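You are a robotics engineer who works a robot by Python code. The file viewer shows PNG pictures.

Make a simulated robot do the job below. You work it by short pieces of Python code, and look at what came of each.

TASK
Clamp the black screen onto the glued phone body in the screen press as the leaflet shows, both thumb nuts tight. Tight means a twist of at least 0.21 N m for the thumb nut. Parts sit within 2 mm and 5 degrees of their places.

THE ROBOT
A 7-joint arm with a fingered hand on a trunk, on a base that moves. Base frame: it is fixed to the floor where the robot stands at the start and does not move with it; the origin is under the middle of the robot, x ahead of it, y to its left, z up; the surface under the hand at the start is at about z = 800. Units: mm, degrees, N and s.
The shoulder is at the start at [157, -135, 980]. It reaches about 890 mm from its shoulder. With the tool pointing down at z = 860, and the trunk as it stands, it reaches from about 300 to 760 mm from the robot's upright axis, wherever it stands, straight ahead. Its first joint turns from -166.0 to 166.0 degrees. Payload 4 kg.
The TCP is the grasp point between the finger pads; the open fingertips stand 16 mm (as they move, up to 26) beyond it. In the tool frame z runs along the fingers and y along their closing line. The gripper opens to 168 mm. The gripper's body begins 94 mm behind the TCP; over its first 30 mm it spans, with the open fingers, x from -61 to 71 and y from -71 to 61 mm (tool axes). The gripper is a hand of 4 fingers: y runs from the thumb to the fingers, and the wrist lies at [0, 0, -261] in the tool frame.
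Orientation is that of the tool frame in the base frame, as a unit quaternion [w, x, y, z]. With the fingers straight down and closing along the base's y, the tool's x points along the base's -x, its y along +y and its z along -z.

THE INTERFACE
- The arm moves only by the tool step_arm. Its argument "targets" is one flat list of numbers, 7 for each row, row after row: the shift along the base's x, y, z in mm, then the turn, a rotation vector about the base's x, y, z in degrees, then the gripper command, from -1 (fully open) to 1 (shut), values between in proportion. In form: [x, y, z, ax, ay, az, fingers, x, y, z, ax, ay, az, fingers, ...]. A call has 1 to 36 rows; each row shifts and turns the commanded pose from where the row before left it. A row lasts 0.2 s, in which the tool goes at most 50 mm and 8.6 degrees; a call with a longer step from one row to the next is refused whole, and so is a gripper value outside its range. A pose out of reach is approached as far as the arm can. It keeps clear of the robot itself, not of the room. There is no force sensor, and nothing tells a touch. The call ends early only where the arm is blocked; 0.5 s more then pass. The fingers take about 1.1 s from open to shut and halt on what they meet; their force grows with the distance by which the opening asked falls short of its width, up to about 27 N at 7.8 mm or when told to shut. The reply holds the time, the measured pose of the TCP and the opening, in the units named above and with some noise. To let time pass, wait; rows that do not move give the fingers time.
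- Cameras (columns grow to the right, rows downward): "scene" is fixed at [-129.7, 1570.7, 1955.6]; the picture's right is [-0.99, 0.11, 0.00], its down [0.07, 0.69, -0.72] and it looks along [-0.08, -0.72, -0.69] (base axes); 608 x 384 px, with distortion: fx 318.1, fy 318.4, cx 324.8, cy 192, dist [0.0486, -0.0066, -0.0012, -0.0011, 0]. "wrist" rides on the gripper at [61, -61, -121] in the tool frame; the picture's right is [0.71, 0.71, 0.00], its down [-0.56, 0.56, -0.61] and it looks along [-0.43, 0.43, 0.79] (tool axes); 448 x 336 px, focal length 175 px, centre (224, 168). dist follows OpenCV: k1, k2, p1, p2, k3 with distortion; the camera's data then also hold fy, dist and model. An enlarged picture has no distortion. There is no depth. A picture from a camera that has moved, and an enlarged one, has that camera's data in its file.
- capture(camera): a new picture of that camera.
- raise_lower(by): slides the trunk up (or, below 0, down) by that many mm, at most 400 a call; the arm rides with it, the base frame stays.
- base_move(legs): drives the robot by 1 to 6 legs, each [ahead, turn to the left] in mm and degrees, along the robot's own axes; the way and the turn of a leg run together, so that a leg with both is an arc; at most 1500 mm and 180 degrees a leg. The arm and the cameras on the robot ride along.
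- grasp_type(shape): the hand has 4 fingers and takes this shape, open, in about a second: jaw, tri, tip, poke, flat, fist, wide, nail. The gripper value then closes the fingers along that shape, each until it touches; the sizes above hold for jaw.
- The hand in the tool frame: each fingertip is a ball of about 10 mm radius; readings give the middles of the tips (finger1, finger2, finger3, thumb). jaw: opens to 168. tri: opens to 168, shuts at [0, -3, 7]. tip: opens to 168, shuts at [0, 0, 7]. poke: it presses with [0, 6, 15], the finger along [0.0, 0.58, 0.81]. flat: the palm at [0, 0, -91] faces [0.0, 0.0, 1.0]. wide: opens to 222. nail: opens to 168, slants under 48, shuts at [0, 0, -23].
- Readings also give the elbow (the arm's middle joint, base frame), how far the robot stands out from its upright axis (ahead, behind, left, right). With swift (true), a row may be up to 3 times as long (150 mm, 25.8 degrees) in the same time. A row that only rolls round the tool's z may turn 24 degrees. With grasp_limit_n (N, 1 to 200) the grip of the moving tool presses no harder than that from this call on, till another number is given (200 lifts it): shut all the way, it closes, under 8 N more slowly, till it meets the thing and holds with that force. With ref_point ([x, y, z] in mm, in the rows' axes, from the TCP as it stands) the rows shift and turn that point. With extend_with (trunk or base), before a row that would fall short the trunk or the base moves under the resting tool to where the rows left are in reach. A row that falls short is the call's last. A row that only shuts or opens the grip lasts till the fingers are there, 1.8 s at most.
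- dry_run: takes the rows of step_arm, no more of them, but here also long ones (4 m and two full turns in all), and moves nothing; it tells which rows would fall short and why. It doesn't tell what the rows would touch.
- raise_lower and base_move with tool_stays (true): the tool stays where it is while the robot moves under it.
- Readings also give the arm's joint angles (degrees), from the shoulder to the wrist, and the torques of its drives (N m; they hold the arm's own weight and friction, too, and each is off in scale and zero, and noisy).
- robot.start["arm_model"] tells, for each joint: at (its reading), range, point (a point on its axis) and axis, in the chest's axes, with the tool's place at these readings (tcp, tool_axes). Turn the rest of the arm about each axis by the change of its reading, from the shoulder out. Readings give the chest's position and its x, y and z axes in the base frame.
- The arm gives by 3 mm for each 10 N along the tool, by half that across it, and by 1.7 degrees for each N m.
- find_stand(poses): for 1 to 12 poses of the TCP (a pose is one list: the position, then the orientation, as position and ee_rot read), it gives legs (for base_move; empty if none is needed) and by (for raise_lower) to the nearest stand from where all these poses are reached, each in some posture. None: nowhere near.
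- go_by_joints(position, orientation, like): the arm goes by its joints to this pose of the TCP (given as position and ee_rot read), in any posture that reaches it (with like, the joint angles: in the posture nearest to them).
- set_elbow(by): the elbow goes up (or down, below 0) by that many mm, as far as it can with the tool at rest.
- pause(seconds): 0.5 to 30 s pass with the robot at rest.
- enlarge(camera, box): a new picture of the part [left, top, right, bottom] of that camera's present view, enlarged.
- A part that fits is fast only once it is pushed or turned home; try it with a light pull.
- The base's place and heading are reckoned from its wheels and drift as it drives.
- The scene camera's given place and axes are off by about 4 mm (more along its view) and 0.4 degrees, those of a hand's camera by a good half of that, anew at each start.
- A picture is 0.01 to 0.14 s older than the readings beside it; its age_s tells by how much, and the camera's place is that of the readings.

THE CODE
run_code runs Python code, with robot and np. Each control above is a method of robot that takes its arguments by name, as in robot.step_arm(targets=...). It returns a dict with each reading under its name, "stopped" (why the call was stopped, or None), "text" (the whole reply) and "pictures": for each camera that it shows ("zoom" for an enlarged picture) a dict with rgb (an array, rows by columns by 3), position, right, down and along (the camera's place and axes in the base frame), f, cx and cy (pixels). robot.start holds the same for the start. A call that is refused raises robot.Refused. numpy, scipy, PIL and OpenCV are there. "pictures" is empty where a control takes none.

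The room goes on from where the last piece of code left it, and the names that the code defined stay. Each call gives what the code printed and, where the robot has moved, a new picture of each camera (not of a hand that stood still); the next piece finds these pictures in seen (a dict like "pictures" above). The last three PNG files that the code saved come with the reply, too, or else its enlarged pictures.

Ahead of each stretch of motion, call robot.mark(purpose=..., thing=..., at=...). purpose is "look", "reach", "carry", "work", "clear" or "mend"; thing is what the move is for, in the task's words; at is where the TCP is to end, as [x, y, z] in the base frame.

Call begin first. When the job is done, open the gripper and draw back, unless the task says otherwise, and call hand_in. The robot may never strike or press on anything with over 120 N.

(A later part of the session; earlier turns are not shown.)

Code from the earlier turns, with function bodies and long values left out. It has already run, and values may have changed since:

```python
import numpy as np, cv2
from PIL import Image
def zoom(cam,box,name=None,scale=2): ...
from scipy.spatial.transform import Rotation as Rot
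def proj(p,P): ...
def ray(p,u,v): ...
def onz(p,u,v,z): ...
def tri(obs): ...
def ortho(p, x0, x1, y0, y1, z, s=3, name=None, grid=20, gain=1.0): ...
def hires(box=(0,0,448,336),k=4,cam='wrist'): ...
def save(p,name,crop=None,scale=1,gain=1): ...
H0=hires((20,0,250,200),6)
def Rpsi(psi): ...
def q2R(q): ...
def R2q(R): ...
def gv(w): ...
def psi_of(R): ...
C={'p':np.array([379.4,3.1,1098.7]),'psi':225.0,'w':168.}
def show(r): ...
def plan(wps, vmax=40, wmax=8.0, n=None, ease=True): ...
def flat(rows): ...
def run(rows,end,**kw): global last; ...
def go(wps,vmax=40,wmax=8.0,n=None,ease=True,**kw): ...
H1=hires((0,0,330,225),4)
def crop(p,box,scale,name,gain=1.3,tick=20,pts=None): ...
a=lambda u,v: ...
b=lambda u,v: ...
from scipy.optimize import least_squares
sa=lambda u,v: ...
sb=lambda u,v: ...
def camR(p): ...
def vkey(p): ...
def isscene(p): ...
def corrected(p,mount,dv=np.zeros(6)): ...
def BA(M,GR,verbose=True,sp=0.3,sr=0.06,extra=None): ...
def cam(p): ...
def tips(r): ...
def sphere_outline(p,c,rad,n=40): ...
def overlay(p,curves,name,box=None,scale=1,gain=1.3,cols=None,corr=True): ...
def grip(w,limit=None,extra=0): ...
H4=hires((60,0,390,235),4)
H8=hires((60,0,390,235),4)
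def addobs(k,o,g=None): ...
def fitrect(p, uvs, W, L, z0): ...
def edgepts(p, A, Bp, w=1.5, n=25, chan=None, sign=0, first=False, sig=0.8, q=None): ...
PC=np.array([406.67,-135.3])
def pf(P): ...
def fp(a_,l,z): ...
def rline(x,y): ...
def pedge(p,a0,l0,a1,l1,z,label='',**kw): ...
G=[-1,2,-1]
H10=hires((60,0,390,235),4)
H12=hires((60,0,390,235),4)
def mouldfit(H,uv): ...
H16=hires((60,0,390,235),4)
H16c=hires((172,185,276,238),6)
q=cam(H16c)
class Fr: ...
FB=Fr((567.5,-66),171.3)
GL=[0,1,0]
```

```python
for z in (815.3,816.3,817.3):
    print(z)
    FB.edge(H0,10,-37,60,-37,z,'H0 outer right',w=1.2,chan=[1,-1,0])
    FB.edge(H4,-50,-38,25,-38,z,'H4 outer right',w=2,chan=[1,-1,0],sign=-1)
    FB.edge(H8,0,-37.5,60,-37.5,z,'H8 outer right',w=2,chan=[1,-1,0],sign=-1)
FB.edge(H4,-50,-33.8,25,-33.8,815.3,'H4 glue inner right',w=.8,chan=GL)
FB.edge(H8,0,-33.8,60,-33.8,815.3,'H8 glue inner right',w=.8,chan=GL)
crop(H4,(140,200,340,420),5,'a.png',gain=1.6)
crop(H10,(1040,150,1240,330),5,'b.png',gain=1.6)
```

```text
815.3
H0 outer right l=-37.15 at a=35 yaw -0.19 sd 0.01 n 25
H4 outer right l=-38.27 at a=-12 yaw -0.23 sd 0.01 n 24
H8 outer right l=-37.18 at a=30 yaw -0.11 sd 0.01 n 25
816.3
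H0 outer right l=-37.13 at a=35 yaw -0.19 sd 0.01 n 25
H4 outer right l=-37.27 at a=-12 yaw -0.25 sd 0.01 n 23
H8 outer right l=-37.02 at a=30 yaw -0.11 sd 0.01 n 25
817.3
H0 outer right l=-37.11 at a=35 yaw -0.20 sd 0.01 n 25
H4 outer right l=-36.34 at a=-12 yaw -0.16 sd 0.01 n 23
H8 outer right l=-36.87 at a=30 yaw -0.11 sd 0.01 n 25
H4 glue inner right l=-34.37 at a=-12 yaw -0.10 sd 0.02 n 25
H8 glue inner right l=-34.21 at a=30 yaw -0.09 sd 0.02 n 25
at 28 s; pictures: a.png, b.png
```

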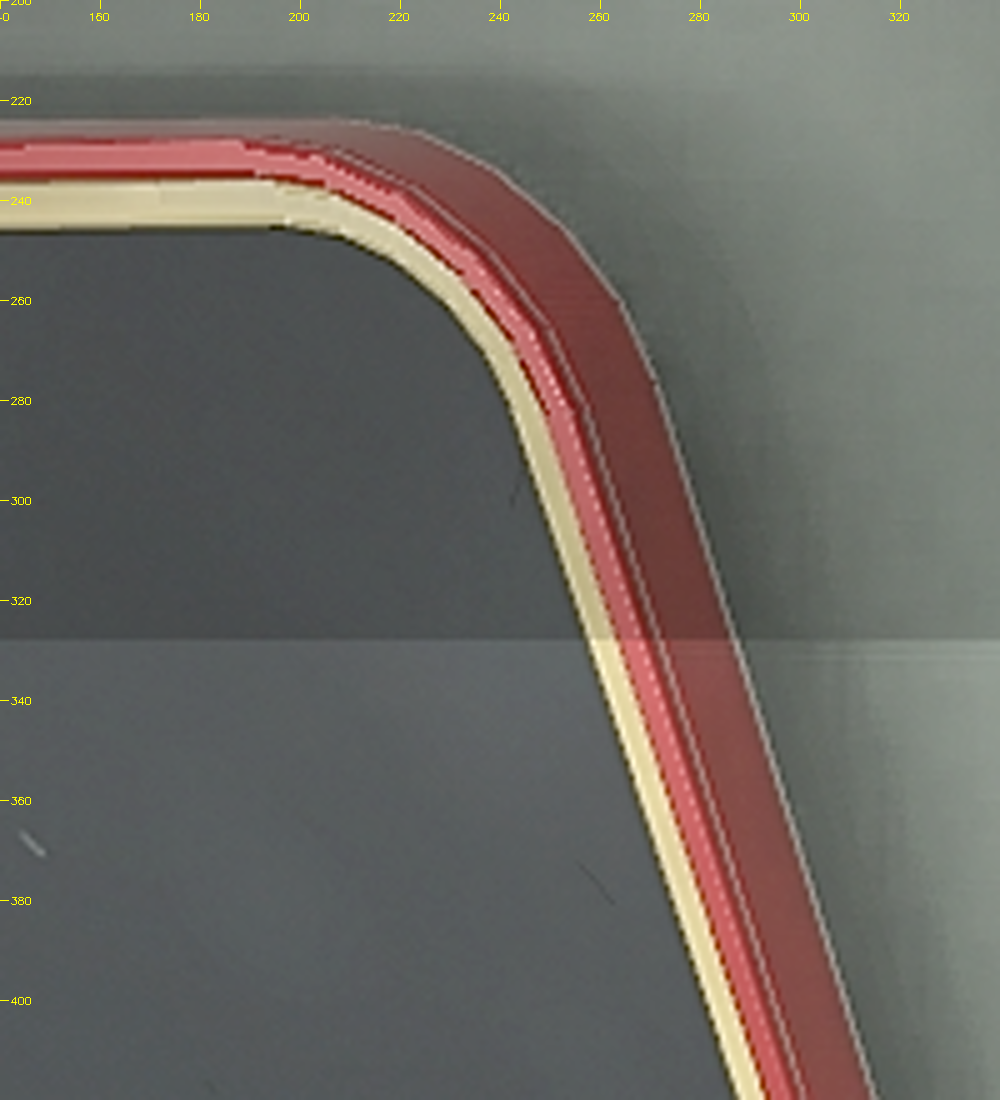

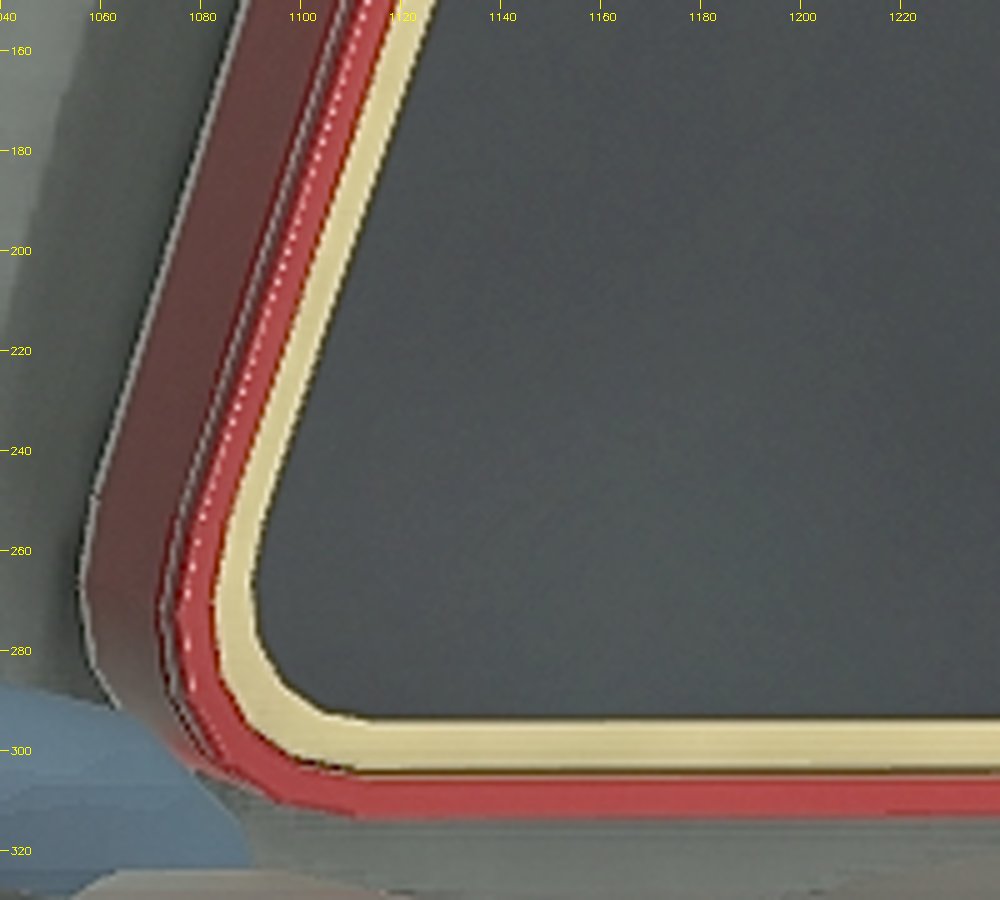

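```python
robot.mark(purpose='reach',thing='glued phone body',at=[567.5,-66,821.5])
rows,end=plan([((406,-133,850),80,143),((418,-128,880),88,130),((490,-98,888),128,127),((564,-67,862),169,127),((567.5,-66,840),171.25,127),((567.5,-66,821.3),171.25,127)],vmax=32,wmax=8)
print(robot.dry_run(targets=flat(rows))['text'],len(rows))
r=run(rows,end)
print(np.round(tips(r),1))
H17=hires((60,0,390,235),4)
save(H17,'a.png',gain=1.3)
S17=zoom('scene',[155,125,215,165],'b.png')
```

```text
every row is in reach
fingertips at the last pose, as now bent (base frame): [[520.0, -2.0, 814.0], [633.0, -18.0, 814.0], [615.0, -131.0, 814.0], [502.0, -114.0, 814.0]] 16
t 31.3 pos [567.2, -66.4, 820.4] psi 171.25 zaxis [-1.8e-03  9.0e-04 -1.0e+00] w 128.9 stopped None
  tips [[73.1, 0.0, 6.5], [0.0, 73.3, 7.0], [-72.9, 0.2, 6.4], [-0.3, -73.0, 7.5]] 
  q [50.6, -59.3, 34.2, 100.2, -0.1, 45.6, -27.5] tau [0.2, -0.23, -15.39, -5.22, 0.01, -0.03, 0.06] chest [0.5, 0.4, 1058.2]
  cmd [567.5 -66.  821.3] 171.25 127.0 rows 16
[[ 524.    -7.4  814. ]
 [ 626.3  -23.   813.3]
 [ 610.5 -125.1  813.9]
 [ 508.5 -109.8  813. ]]
at 31 s; pictures: scene, wrist, a.png, b.png
```

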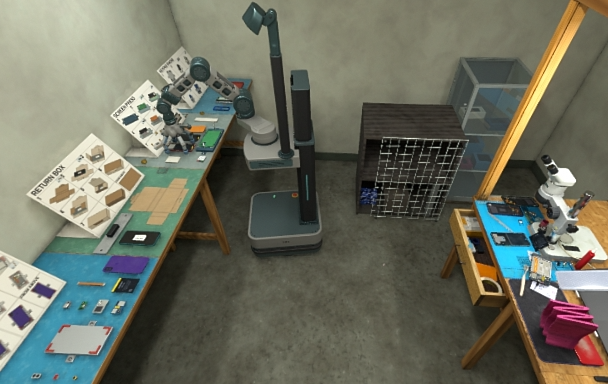

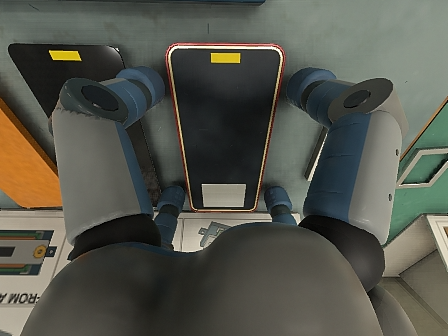

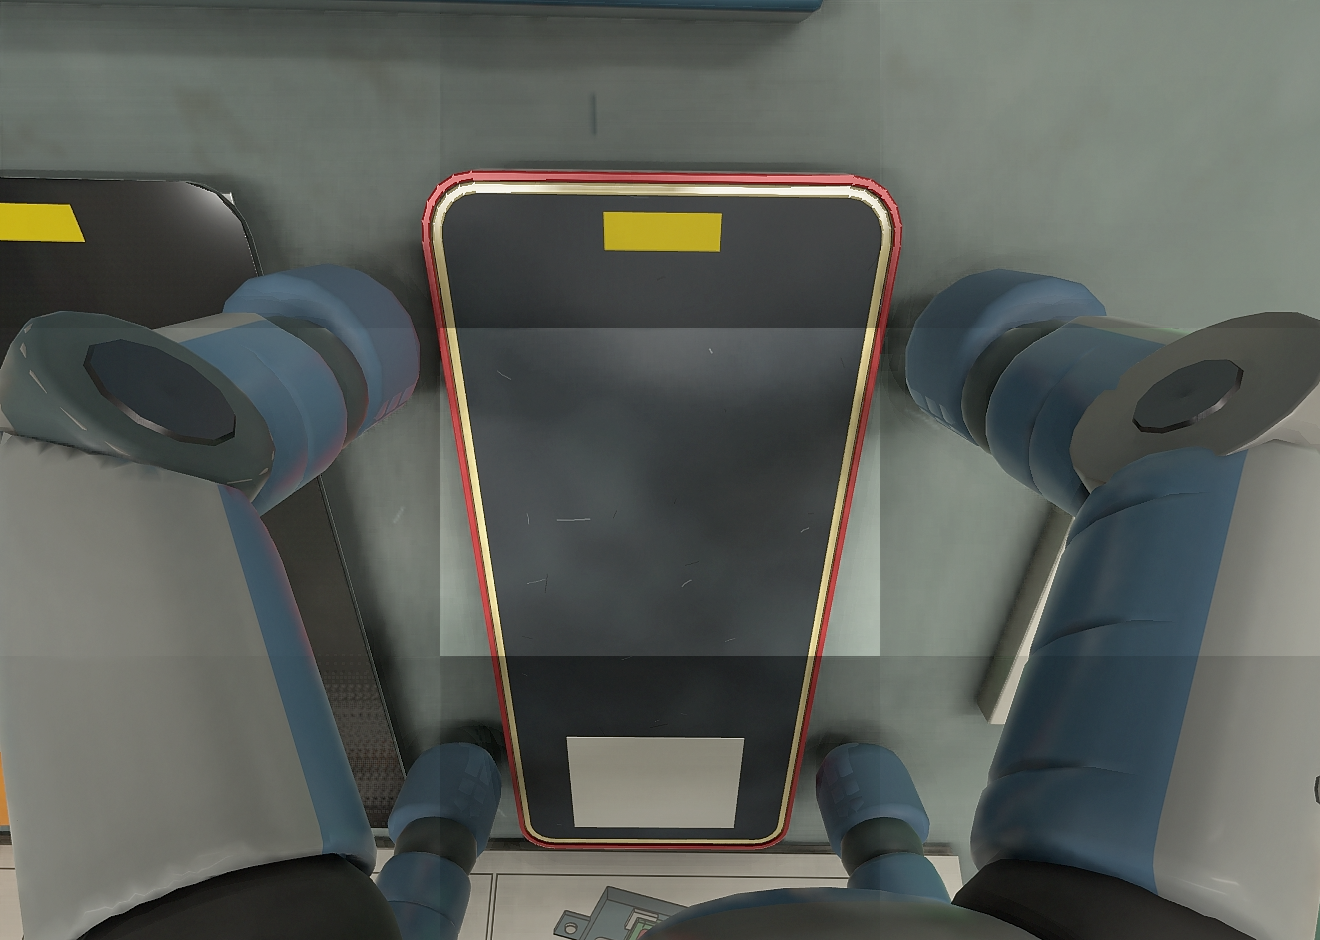

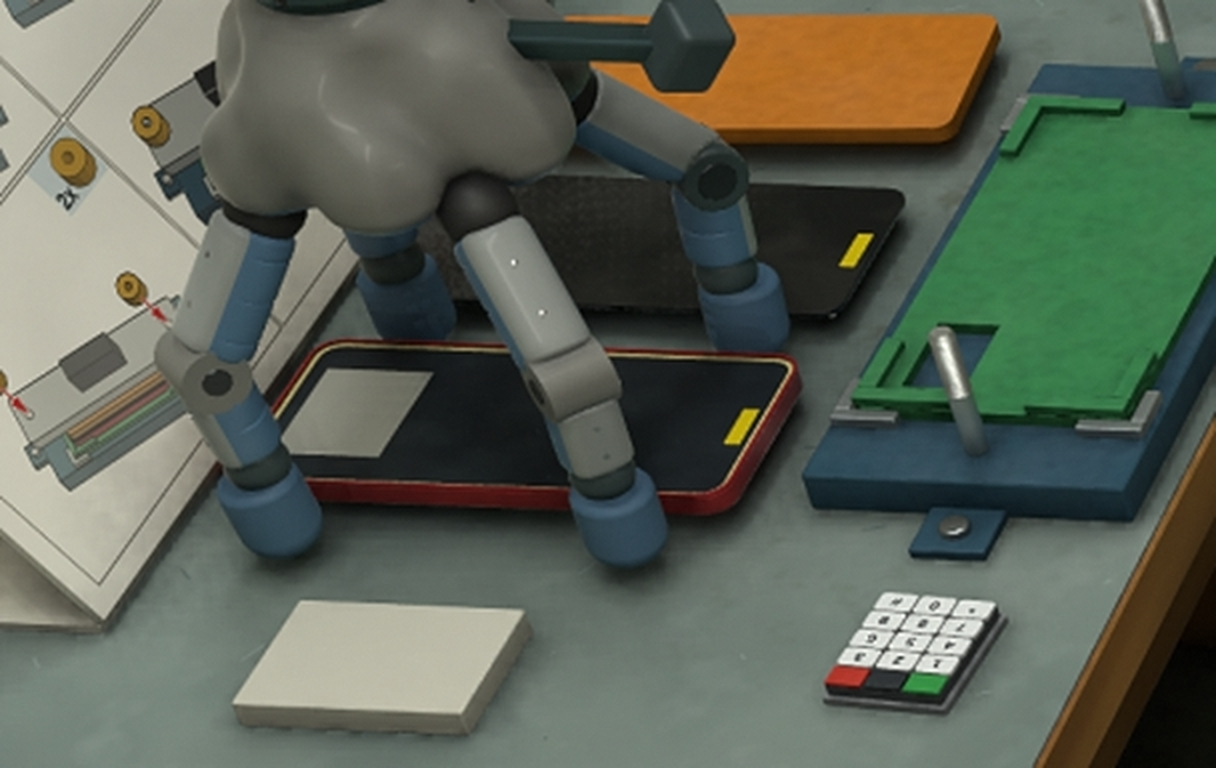

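```python
def bodyedges(H,F,z,lab=''):
    c1=F.edge(H,-45,33.85,25,33.85,z,lab+' glue +l',w=1.1,chan=GL,sign=0)
    c2=F.edge(H,-45,-33.85,25,-33.85,z,lab+' glue -l',w=1.1,chan=GL)
    c3=F.edge(H,74.7,-22,74.7,22,z,lab+' glue near',w=1.1,chan=GL)
    c4=F.edge(H,-74.7,-22,-74.7,22,z,lab+' glue far',w=1.1,chan=GL)
bodyedges(H17,FB,815.3); print(H17['position'],last['position'])
r=run([[0,0,1.0,0,0,0,gv(123)],[0,0,0,0,0,0,1],[0,0,0,0,0,0,1]],[567.5,-66,822.3,171.25,0],grasp_limit_n=5)
print(np.round(tips(r),1))
H18=hires((110,20,335,225),4)
robot.mark(purpose='carry',thing='glued phone body',at=[407,-134,835])
r=go([((566.8,-66,832),171.25,0)],vmax=5)
H19=hires((110,20,335,225),4)
Image.fromarray(np.hstack([H18['rgb'][:,150:750],H19['rgb'][:,150:750]])).save('a.png')
```

```text
glue +l l=33.09 at a=-10 yaw -0.20 sd 0.02 n 24
 glue -l l=-34.72 at a=-10 yaw -0.16 sd 0.02 n 25
 glue near a=74.53 at l=0 yaw 0.71 sd 0.52 n 25
 glue far a=-74.36 at l=0 yaw -0.15 sd 0.05 n 25
[482.2 -53.3 941.4] [567.2, -66.4, 820.4]
t 32.8 pos [565.8, -65.4, 822.3] psi 171.25 zaxis [-1.8e-03  9.0e-04 -1.0e+00] w 109.1 stopped None
  tips [[62.6, -0.4, 7.1], [0.1, 62.7, 6.9], [-63.2, -0.4, 6.6], [-0.2, -63.2, 7.4]] 
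  q [50.6, -59.3, 34.1, 100.3, -0.1, 45.7, -27.4] tau [-0.05, 0.12, -15.35, -5.56, -0.05, -0.01, 0.0] chest [0.5, 0.4, 1058.2]
  cmd [567.5 -66.  822.3] 171.25 0.0 rows 3
[[ 528.4  -15.1  815.3]
 [ 616.3  -28.2  815.3]
 [ 602.8 -116.6  815.6]
 [ 514.9 -102.9  815. ]]
t 33.8 pos [567.0, -65.7, 831.7] psi 171.25 zaxis [ 9.0e-04  1.8e-03 -1.0e+00] w 109.0 stopped None
  tips [[62.5, 0.1, 7.8], [0.1, 62.7, 6.9], [-63.2, -0.4, 6.6], [-0.2, -63.2, 7.4]] 
  q [50.5, -59.2, 32.7, 100.2, -0.1, 47.1, -27.5] tau [-0.57, 0.32, -15.24, -6.09, 0.0, 0.11, 0.06] chest [0.5, 0.4, 1058.2]
  cmd [566.8 -66.  832. ] 171.25 0.0 rows 4
at 34 s; pictures: scene, wrist, a.png
```

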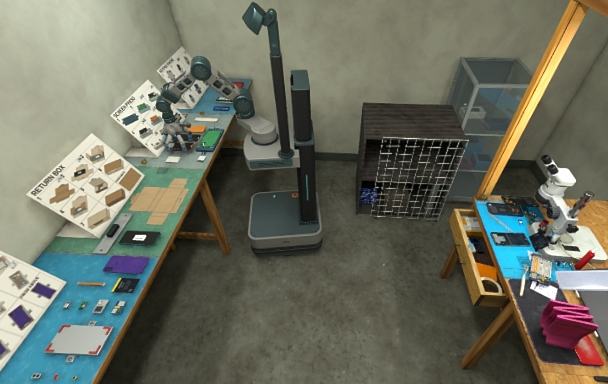

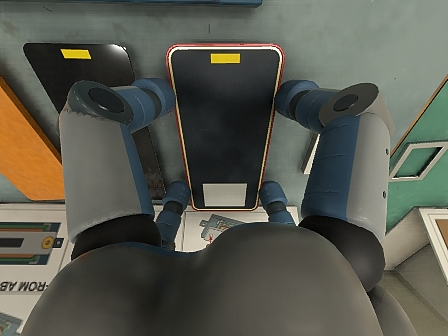

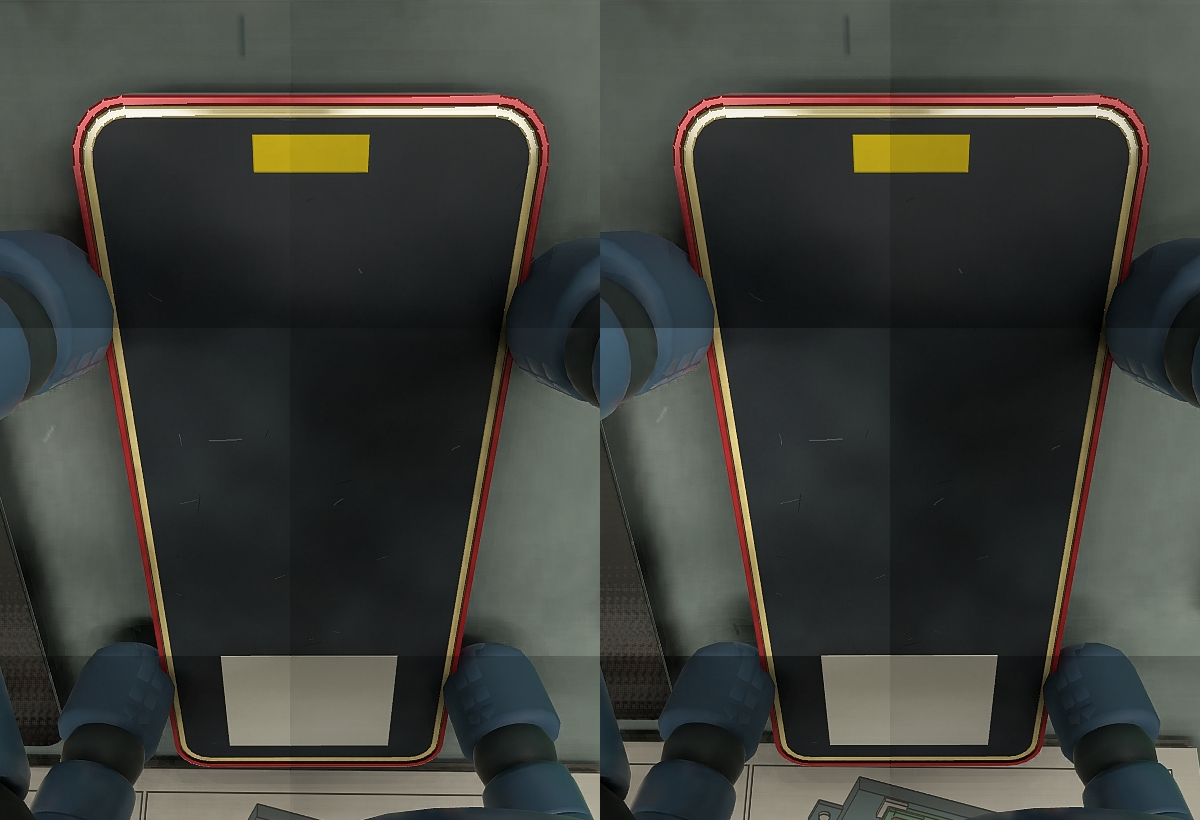

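```python
def shift(A,Bm,box):
    g=lambda H:cv2.cvtColor(H['rgb'][box[1]:box[3],box[0]:box[2]],cv2.COLOR_RGB2GRAY).astype(np.float32)
    w=np.eye(2,3,dtype=np.float32)
    try:
        cc,w=cv2.findTransformECC(g(A),g(Bm),w,cv2.MOTION_TRANSLATION,(3,100,1e-6),None,3)
        return np.round(w[:,2],2)
    except Exception as ex: return None
print(shift(H18,H19,(380,120,540,190)),shift(H18,H19,(360,665,560,755)))
H20=hires((110,20,335,225),4)
print(shift(H19,H20,(380,120,540,190)),shift(H19,H20,(360,665,560,755)))
```

```text
[ 0.22 -0.02] [ 0.21 -0.62]
[ 0.17 -0.01] [0.1  0.01]
at 34 s; pictures: 302_zoom.png, 303_zoom.png, 304_zoom.png
```

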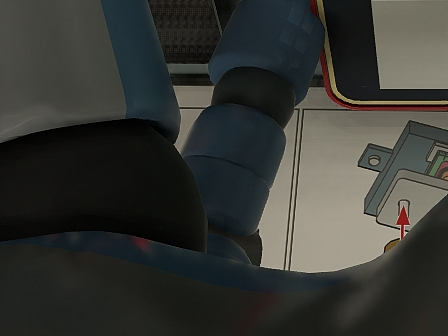

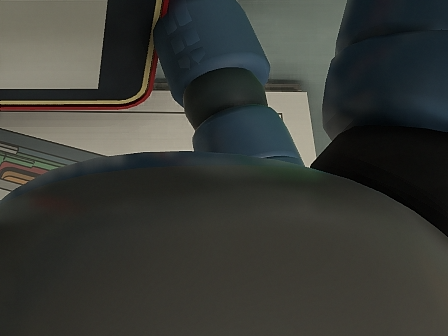

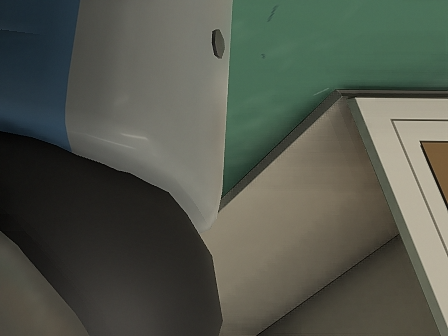

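```python
rows,end=plan([((556,-70,868),165,0),((488,-100,892),124,0),((413,-132,878),82,0),((406.3,-135,858),80.3,0),((406.3,-135,839),80.3,0)],vmax=28,wmax=7)
print(robot.dry_run(targets=flat(rows))['text'],len(rows))
r=run(rows,end)
H21=hires((110,20,335,225),4)
print(shift(H19,H21,(380,120,540,190)),shift(H19,H21,(360,665,560,755)))
H21b=hires((150,10,298,64),6)
H21c=hires((186,180,262,234),6)
save(H21,'a.png',gain=1.3)
save(H21b,'b.png',gain=1.3,scale=1.4)
save(H21c,'c.png',gain=1.3,scale=2.5)
```

```text
every row is in reach
fingertips at the last pose, as now bent (base frame): [[457.0, -99.0, 832.0], [443.0, -187.0, 832.0], [355.0, -172.0, 832.0], [369.0, -83.0, 832.0]] 16
t 37.5 pos [405.7, -135.9, 838.2] psi 80.64 zaxis [ 6.0e-04 -1.9e-03 -1.0e+00] w 108.7 stopped None
  tips [[62.5, 0.1, 7.8], [0.1, 62.7, 6.9], [-63.2, -0.4, 6.6], [-0.2, -63.2, 7.4]] 
  q [61.2, -63.4, 8.4, 137.1, 0.1, 34.5, 56.6] tau [-0.24, -0.07, -9.72, -4.77, 0.02, 0.06, 0.0] chest [0.6, 0.4, 1057.9]
  cmd [ 406.3 -135.   839. ] 80.3 0.0 rows 16
[-0.26  0.24] [ 0.12 -0.56]
at 37 s; pictures: scene, wrist, a.png, b.png, c.png
```

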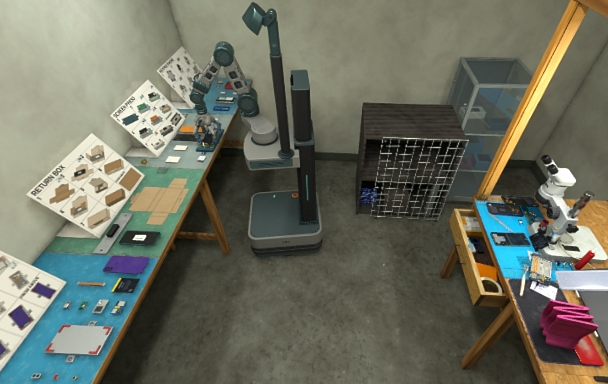

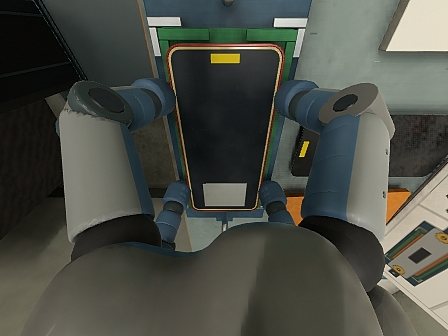

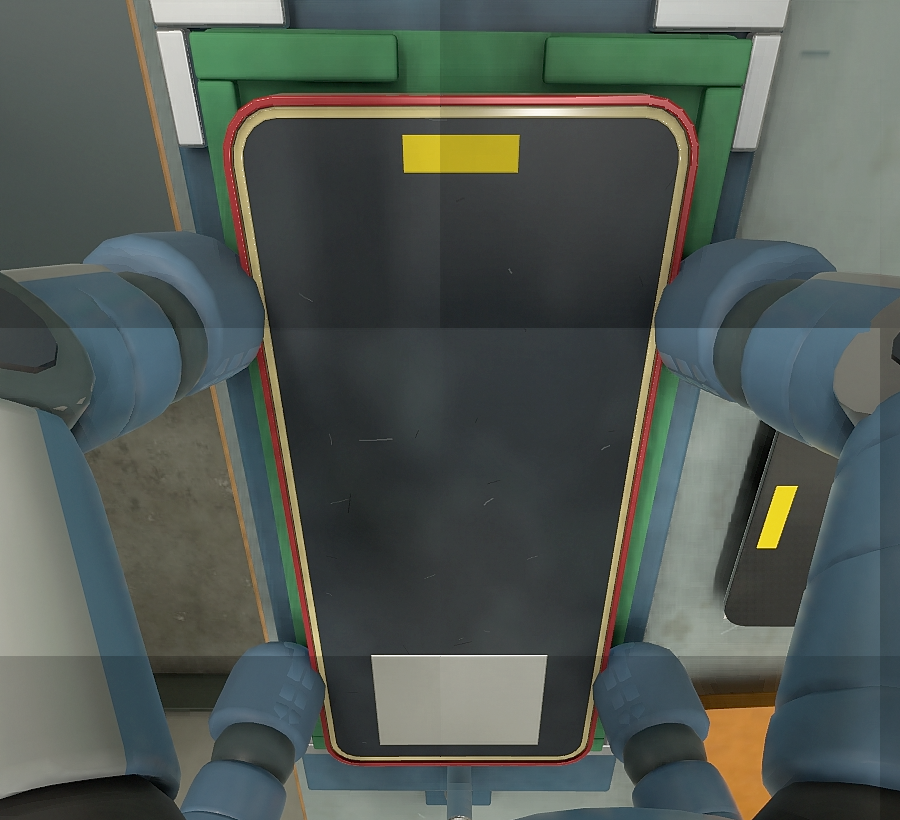

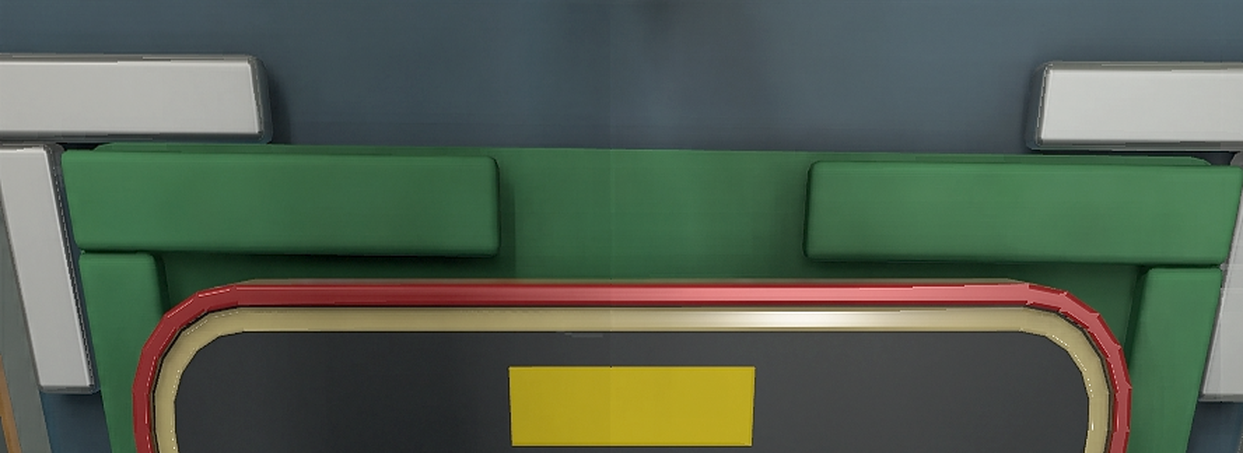

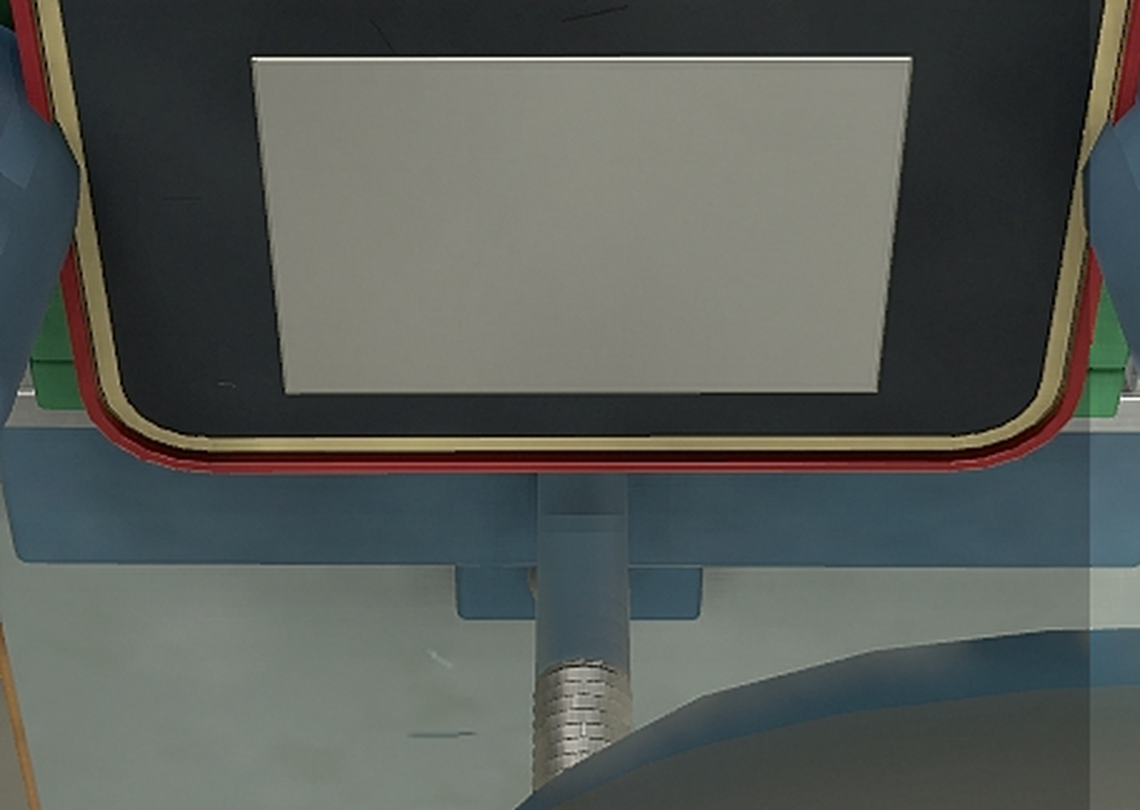

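```python
FP=Fr(PC,80.4)
def rectfit(H,F,z,W,L,segs,kw={},Hn=None,free_tilt=True,iters=2,x0=None,verbose=True):
    # segs: list of (side, lo, hi[, kw]); sides '+l','-l','+a','-a'; 6-dof fit of a W x L rectangle; returns a,l,z,roll,pitch,yaw in F
    q=cam(H); x=np.array([0,0,z,0,0,0.]) if x0 is None else np.array(x0,float)
    def T(x,a_,l):
        R=Rot.from_euler('ZYX',[F.ang+x[5],x[4],x[3]],degrees=True)
        return F.at(x[0],x[1],x[2])+R.apply([a_,-l,0])
    def ends(x,s):
        side,lo,hi=s[:3]; sg=1 if side[0]=='+' else -1
        return (T(x,lo,sg*W/2),T(x,hi,sg*W/2)) if side[1]=='l' else (T(x,sg*L/2,lo),T(x,sg*L/2,hi))
    for it in range(iters):
        obs=[]
        for s in segs:
            k=dict(kw); k.update(s[3] if len(s)>3 else {})
            if it>0: k['w']=min(k.get('w',1.5),0.7)
            obs.append(proj(q,edgepts(H,*ends(x,s),q=q,**k)))
        def f(x):
            out=[]
            for s,uv in zip(segs,obs):
                A,Bq=proj(q,np.array(ends(x,s))); d=(Bq-A)/np.linalg.norm(Bq-A); out+=list((uv-A)@[-d[1],d[0]])
            return np.r_[out,x[3:5]*(0.5 if free_tilt else 100)]
        s_=least_squares(f,x,loss='soft_l1',f_scale=.3); x=s_.x
    if verbose: print('a %.2f l %.2f z %.2f roll %.2f pitch %.2f yaw %.2f'%tuple(x),'res %.2f'%np.median(np.abs(s_.fun)))
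    return x
def bodyfit(H,F,x0):
    return rectfit(H,F,0,67.75,149.2,[('+l',-25,25,dict(sign=-1)),('-l',-25,25,dict(sign=1)),('+l',58,66,dict(sign=-1)),('-l',58,66,dict(sign=1)),('+a',-22,22,dict(sign=1)),('-a',-22,22,dict(sign=-1))],dict(chan=GL,w=1.3),x0=x0,iters=3)
print('check on riser'); bodyfit(H17,FB,[0,-.8,815.3,0,0,0])
print('held'); xb=bodyfit(H21,FP,[-1,0,831.3,0,0,0])
FP.edge(H21,-25,43.5,25,43.5,817.8,'mould +l',chan=G,w=2);FP.edge(H21,-25,-43.5,25,-43.5,817.8,'mould -l',chan=G,w=2)
FP.edge(H21b,85.5,-9,85.5,9,817.8,'mould near',chan=G,w=2)
FP.edge(H21b,79.5,14,79.5,33,820.7,'wall inner +',chan=GL,w=1.5,sign=-1);FP.edge(H21b,79.5,-33,79.5,-14,820.7,'wall inner -',chan=GL,w=1.5,sign=1)
print('H16'); 
FP.edge(H16,-25,45.3,25,45.3,817.8,'mould +l',chan=G,w=2);FP.edge(H16,-25,-41.5,25,-41.5,817.8,'mould -l',chan=G,w=2)
FP.edge(H16,85.5,-9,85.5,9,817.8,'mould near',chan=G,w=2);FP.edge(H16c,-84,-7,-84,9,817.8,'mould far',chan=G,w=2)
```

```text
check on riser
a 0.21 l -0.73 z 815.82 roll 0.54 pitch 0.33 yaw -0.22 res 0.27
held
a -0.93 l -0.41 z 831.42 roll 0.15 pitch -0.36 yaw 0.51 res 0.30
mould +l l=44.53 at a=0 yaw -0.03 sd 0.01 n 25
mould -l l=-41.67 at a=0 yaw 0.09 sd 0.01 n 25
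mould near a=85.51 at l=0 yaw -0.14 sd 0.01 n 25
wall inner + a=78.25 at l=24 yaw -0.68 sd 0.16 n 25
wall inner - a=79.23 at l=-24 yaw -0.16 sd 0.03 n 25
H16
mould +l l=45.91 at a=0 yaw -0.12 sd 0.01 n 25
mould -l l=-42.00 at a=0 yaw -0.17 sd 0.01 n 25
mould near a=85.63 at l=0 yaw -0.18 sd 0.01 n 25
mould far a=-84.24 at l=1 yaw -0.13 sd 0.02 n 25
at 37 s; pictures: none, as the robot has not moved
```

```python
def rel_body(H,Hb,xb0):
    xb=bodyfit(H,FP,xb0)
    c1=FP.edge(H,-25,44.3,25,44.3,817.8,'mould +l',chan=G,w=2.2,sign=1);c2=FP.edge(H,-25,-42.7,25,-42.7,817.8,'mould -l',chan=G,w=2.2,sign=-1)
    c3=FP.edge(Hb,85.5,-9,85.5,9,817.8,'mould near',chan=G,w=2)
    w=c1[1]-c2[1]; lm=(c1[1]+c2[1])/2; ym=-np.degrees(c1[0]+c2[0])/2
    zm=817.8-(H['position'][2]-817.8)*(87/w-1)
    print('body-mould: a %.2f l %.2f yaw %.2f  underside over floor %.1f'%(xb[0]-(c3[1]-84.7),xb[1]-lm,xb[5]-ym,xb[2]-6.9-zm))
    return xb
r=go([((408.3,-133.8,836),79.85,0)],n=2)
H22=hires((110,20,335,225),4);H22b=hires((150,10,298,64),6)
xb=rel_body(H22,H22b,[0.7,1,828.5,0,0,0])
save(H22,'a.png',gain=1.3);save(H22b,'b.png',gain=1.3,scale=1.4)
```

```text
t 38.4 pos [408.3, -135.7, 835.5] psi 80.28 zaxis [-0.0051 -0.0037 -1.    ] w 108.8 stopped None
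  tips [[62.5, 0.1, 7.8], [0.1, 62.7, 6.9], [-63.2, -0.4, 6.6], [-0.1, -63.3, 7.2]] 
  q [60.8, -63.1, 9.1, 136.7, 0.1, 34.3, 56.9] tau [-0.68, -0.14, -9.73, -5.8, -0.38, -0.47, 0.14] chest [0.4, 0.2, 1057.9]
  cmd [ 408.3 -133.8  836. ] 79.85 0.0 rows 2
a 1.38 l 1.60 z 829.33 roll 0.36 pitch 0.05 yaw 0.27 res 0.07
mould +l l=44.68 at a=0 yaw -0.02 sd 0.01 n 25
mould -l l=-43.24 at a=0 yaw -0.05 sd 0.01 n 25
mould near a=85.30 at l=0 yaw -0.09 sd 0.01 n 25
body-mould: a 0.78 l 0.88 yaw 0.30  underside over floor 3.2
at 38 s; pictures: scene, wrist, a.png, b.png
```

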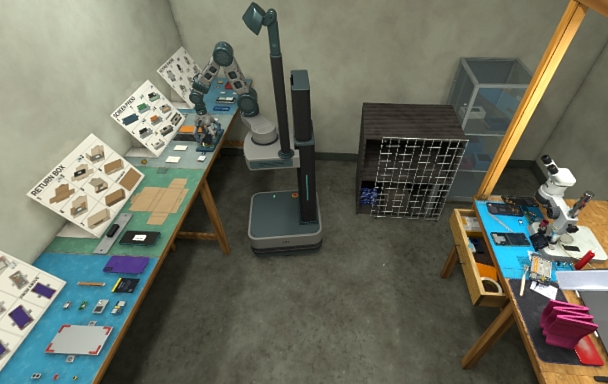

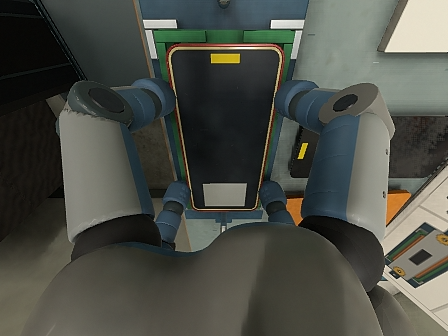

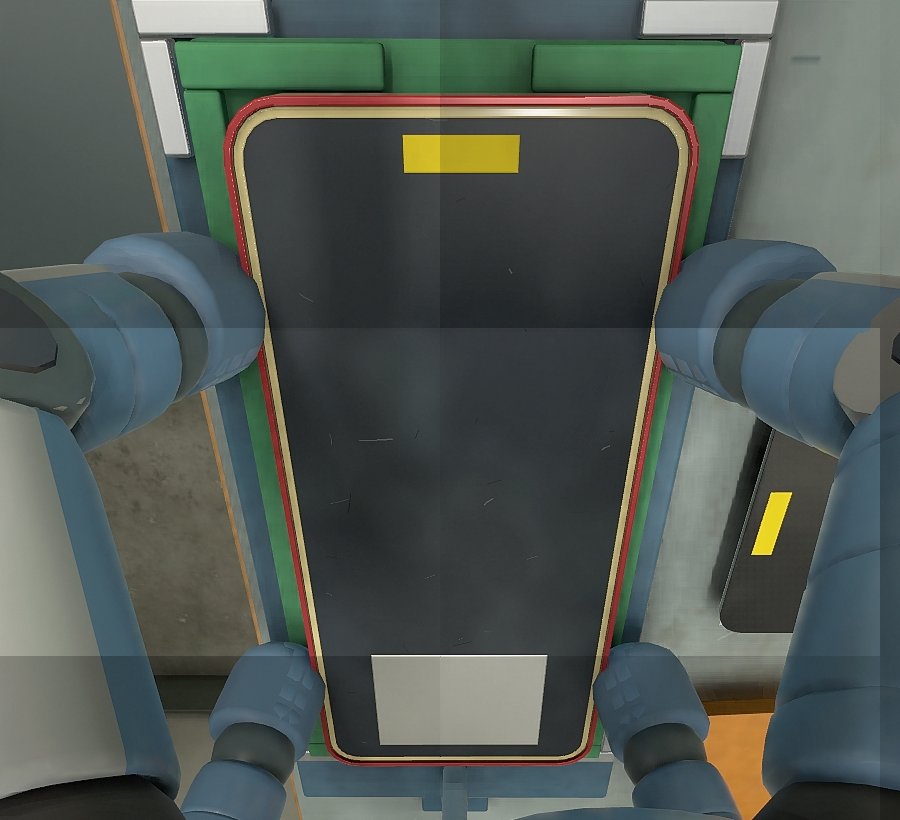

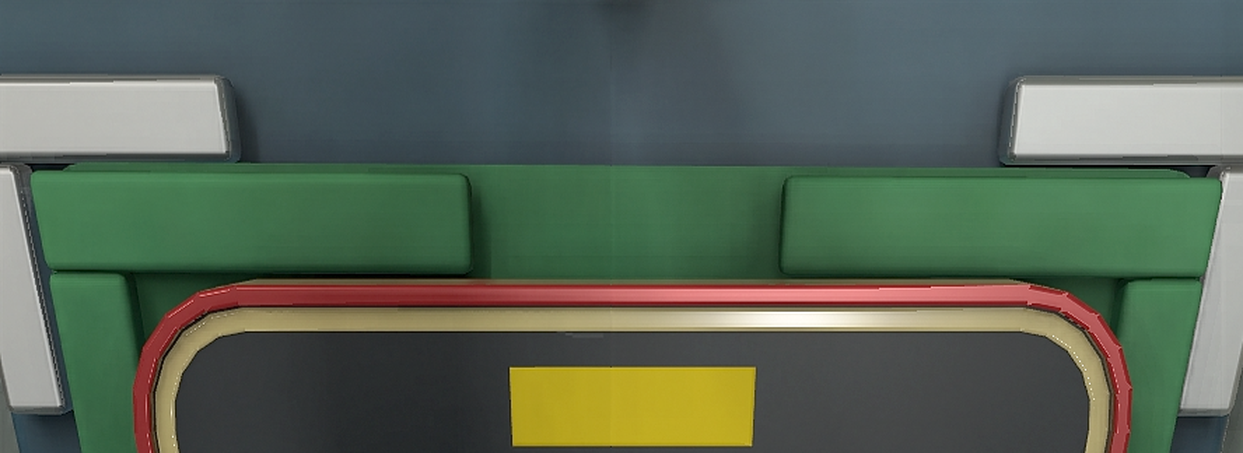

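```python
def nudge(da,dl,dz,dyaw=0,n=1,F=None,**kw):
    F=F or FP
    d=np.r_[da*F.u+dl*F.v,dz]
    return go([(C['p']+d,C['psi']+dyaw,C['w'])],n=n,**kw)
r=nudge(-0.4,-0.8,-1.5,-0.2,n=2)
H23=hires((110,20,335,225),4);H23b=hires((150,10,298,64),6)
xb=rel_body(H23,H23b,[0.7,1,827.5,0,0,0])
print(shift(H19,H23,(380,120,540,190)),shift(H19,H23,(360,665,560,755)))
save(H23,'a.png',gain=1.3);save(H23b,'b.png',gain=1.3,scale=1.4)
```

```text
t 39.3 pos [408.0, -135.5, 835.0] psi 80.02 zaxis [-0.0038 -0.0012 -1.    ] w 108.3 stopped None
  tips [[62.5, 0.1, 7.8], [0.1, 62.7, 6.9], [-63.2, -0.4, 6.6], [-0.1, -63.3, 7.2]] 
  q [60.8, -63.0, 9.3, 136.7, 0.0, 34.4, 57.1] tau [-1.24, -0.19, -8.91, -5.18, -0.75, -0.48, 0.2] chest [0.4, 0.1, 1057.9]
  cmd [ 407.44 -134.06  834.5 ] 79.65 0.0 rows 2
a 1.95 l 1.09 z 827.60 roll 0.44 pitch 0.01 yaw 0.09 res 0.07
mould +l l=44.12 at a=0 yaw 0.05 sd 0.01 n 25
mould -l l=-43.02 at a=0 yaw -0.02 sd 0.01 n 25
mould near a=85.71 at l=0 yaw -0.08 sd 0.00 n 25
body-mould: a 0.94 l 0.54 yaw 0.08  underside over floor 2.7
[0.66 0.22] [ 0.14 -0.67]
at 39 s; pictures: scene, wrist, a.png, b.png
```

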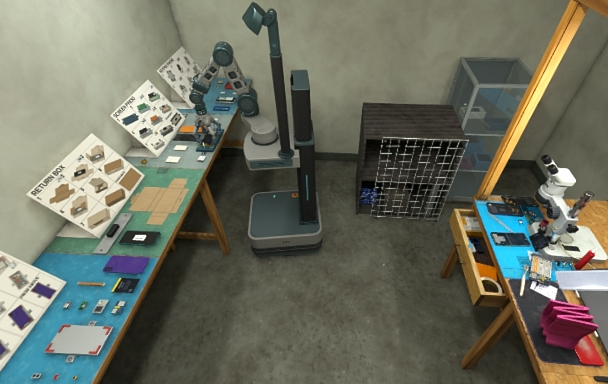

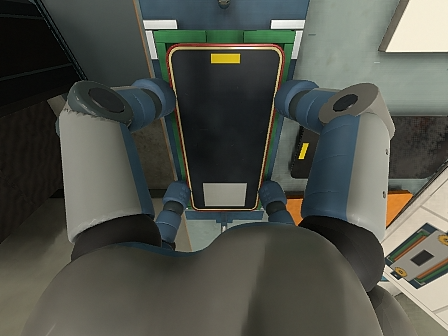

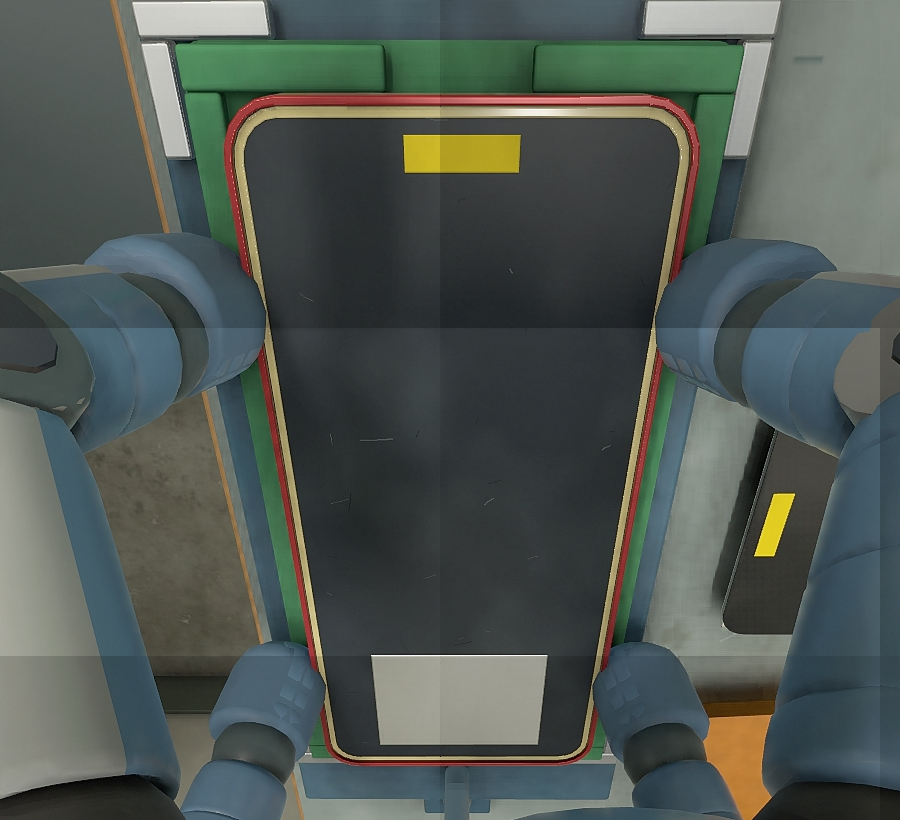

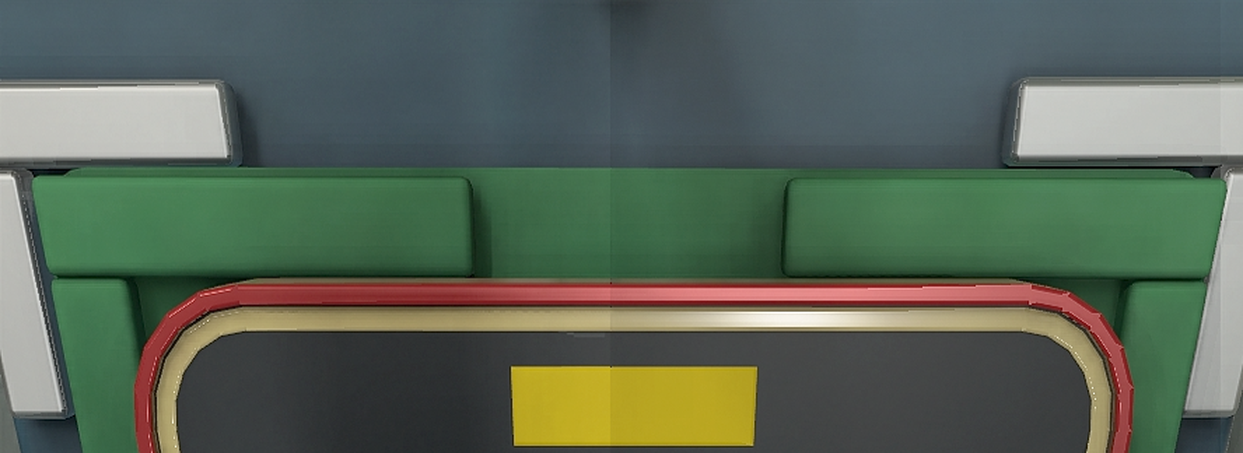

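```python
r=nudge(-1.2,-0.9,0.2,0,n=1)
H24=hires((110,20,335,225),4);H24b=hires((150,10,298,64),6)
xb=rel_body(H24,H24b,[1,0.7,827.5,0,0,0])
print(shift(H19,H24,(380,120,540,190)),shift(H19,H24,(360,665,560,755)))
save(H24b,'b.png',gain=1.3,scale=1.4)
```

```text
t 40.0 pos [405.6, -134.8, 835.5] psi 79.91 zaxis [-0.0013 -0.0025 -1.    ] w 108.5 stopped None
  tips [[62.5, 0.1, 7.8], [0.1, 62.7, 6.9], [-63.2, -0.4, 6.6], [-0.1, -63.3, 7.2]] 
  q [60.9, -63.0, 9.1, 136.8, 0.0, 34.2, 57.1] tau [0.0, 0.61, -9.14, -4.11, 0.23, 0.25, 0.1] chest [0.6, 0.4, 1057.8]
  cmd [ 406.36 -135.09  834.7 ] 79.65 0.0 rows 1
a 1.58 l 0.89 z 827.67 roll 0.43 pitch 0.00 yaw -0.03 res 0.08
mould +l l=43.94 at a=0 yaw -0.09 sd 0.01 n 25
mould -l l=-43.20 at a=0 yaw -0.12 sd 0.01 n 25
mould near a=85.49 at l=0 yaw -0.12 sd 0.01 n 25
body-mould: a 0.79 l 0.52 yaw 0.08  underside over floor 2.7
[ 0.57 -0.11] [ 0.25 -0.71]
at 40 s; pictures: scene, wrist, b.png
```

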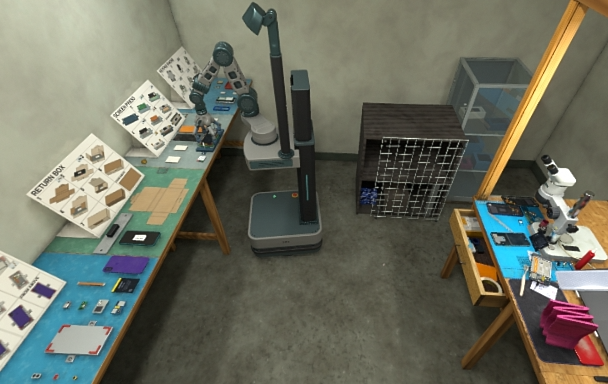

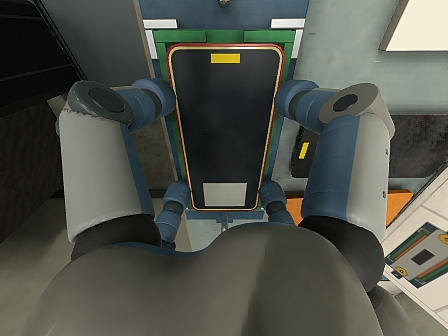

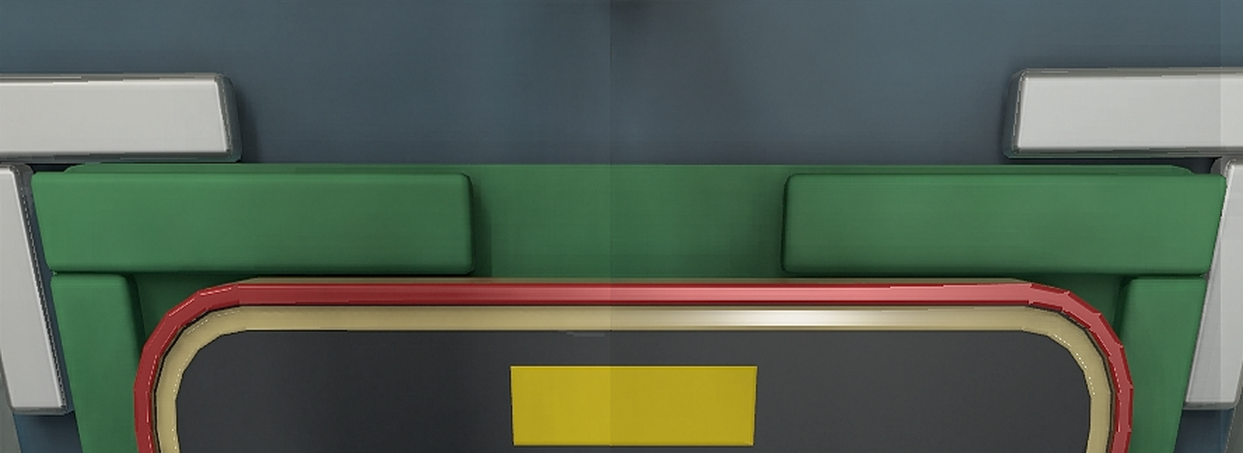

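```python
robot.mark(purpose='clear',thing='glued phone body',at=[406,-135,835])
d=-0.4*FP.v
rows=[[d[0],d[1],0,0,0,0,gv(107)]]+[[0,0,0,0,0,0,gv(w)] for w in (110.3,113.6,116.9,120.2,125)]
r=run(rows,np.r_[C['p']+np.r_[d,0],C['psi'],125])
H25=hires((110,20,335,225),4);H25b=hires((150,10,298,64),6)
xb=rel_body(H25,H25b,[1,0.7,824.8,0,0,0])
save(H25,'a.png',gain=1.3);save(H25b,'b.png',gain=1.3,scale=1.4)
p=zoom('scene',[195,120,225,150],'c.png')
```

```text
t 42.1 pos [407.4, -135.5, 834.3] psi 79.69 zaxis [-1.9e-03 -6.0e-04 -1.0e+00] w 127.3 stopped None
  tips [[72.1, -0.1, 7.1], [-0.2, 73.6, 7.0], [-71.2, 0.4, 7.2], [-0.4, -73.2, 7.1]] 
  q [61.0, -63.1, 9.0, 137.0, 0.1, 34.1, 57.2] tau [-0.11, 0.23, -9.09, -4.83, -0.11, 0.02, 0.02] chest [0.5, 0.4, 1057.8]
  cmd [ 405.96 -135.03  834.7 ] 79.65 125.0 rows 6
a 0.95 l 0.06 z 824.87 roll 0.16 pitch -0.03 yaw -0.35 res 0.06
mould +l l=44.03 at a=0 yaw -0.01 sd 0.01 n 25
mould -l l=-43.74 at a=0 yaw -0.08 sd 0.01 n 25
mould near a=85.62 at l=0 yaw -0.10 sd 0.01 n 25
body-mould: a 0.03 l -0.08 yaw -0.31  underside over floor -1.0
at 42 s; pictures: scene, wrist, a.png, b.png, c.png
```

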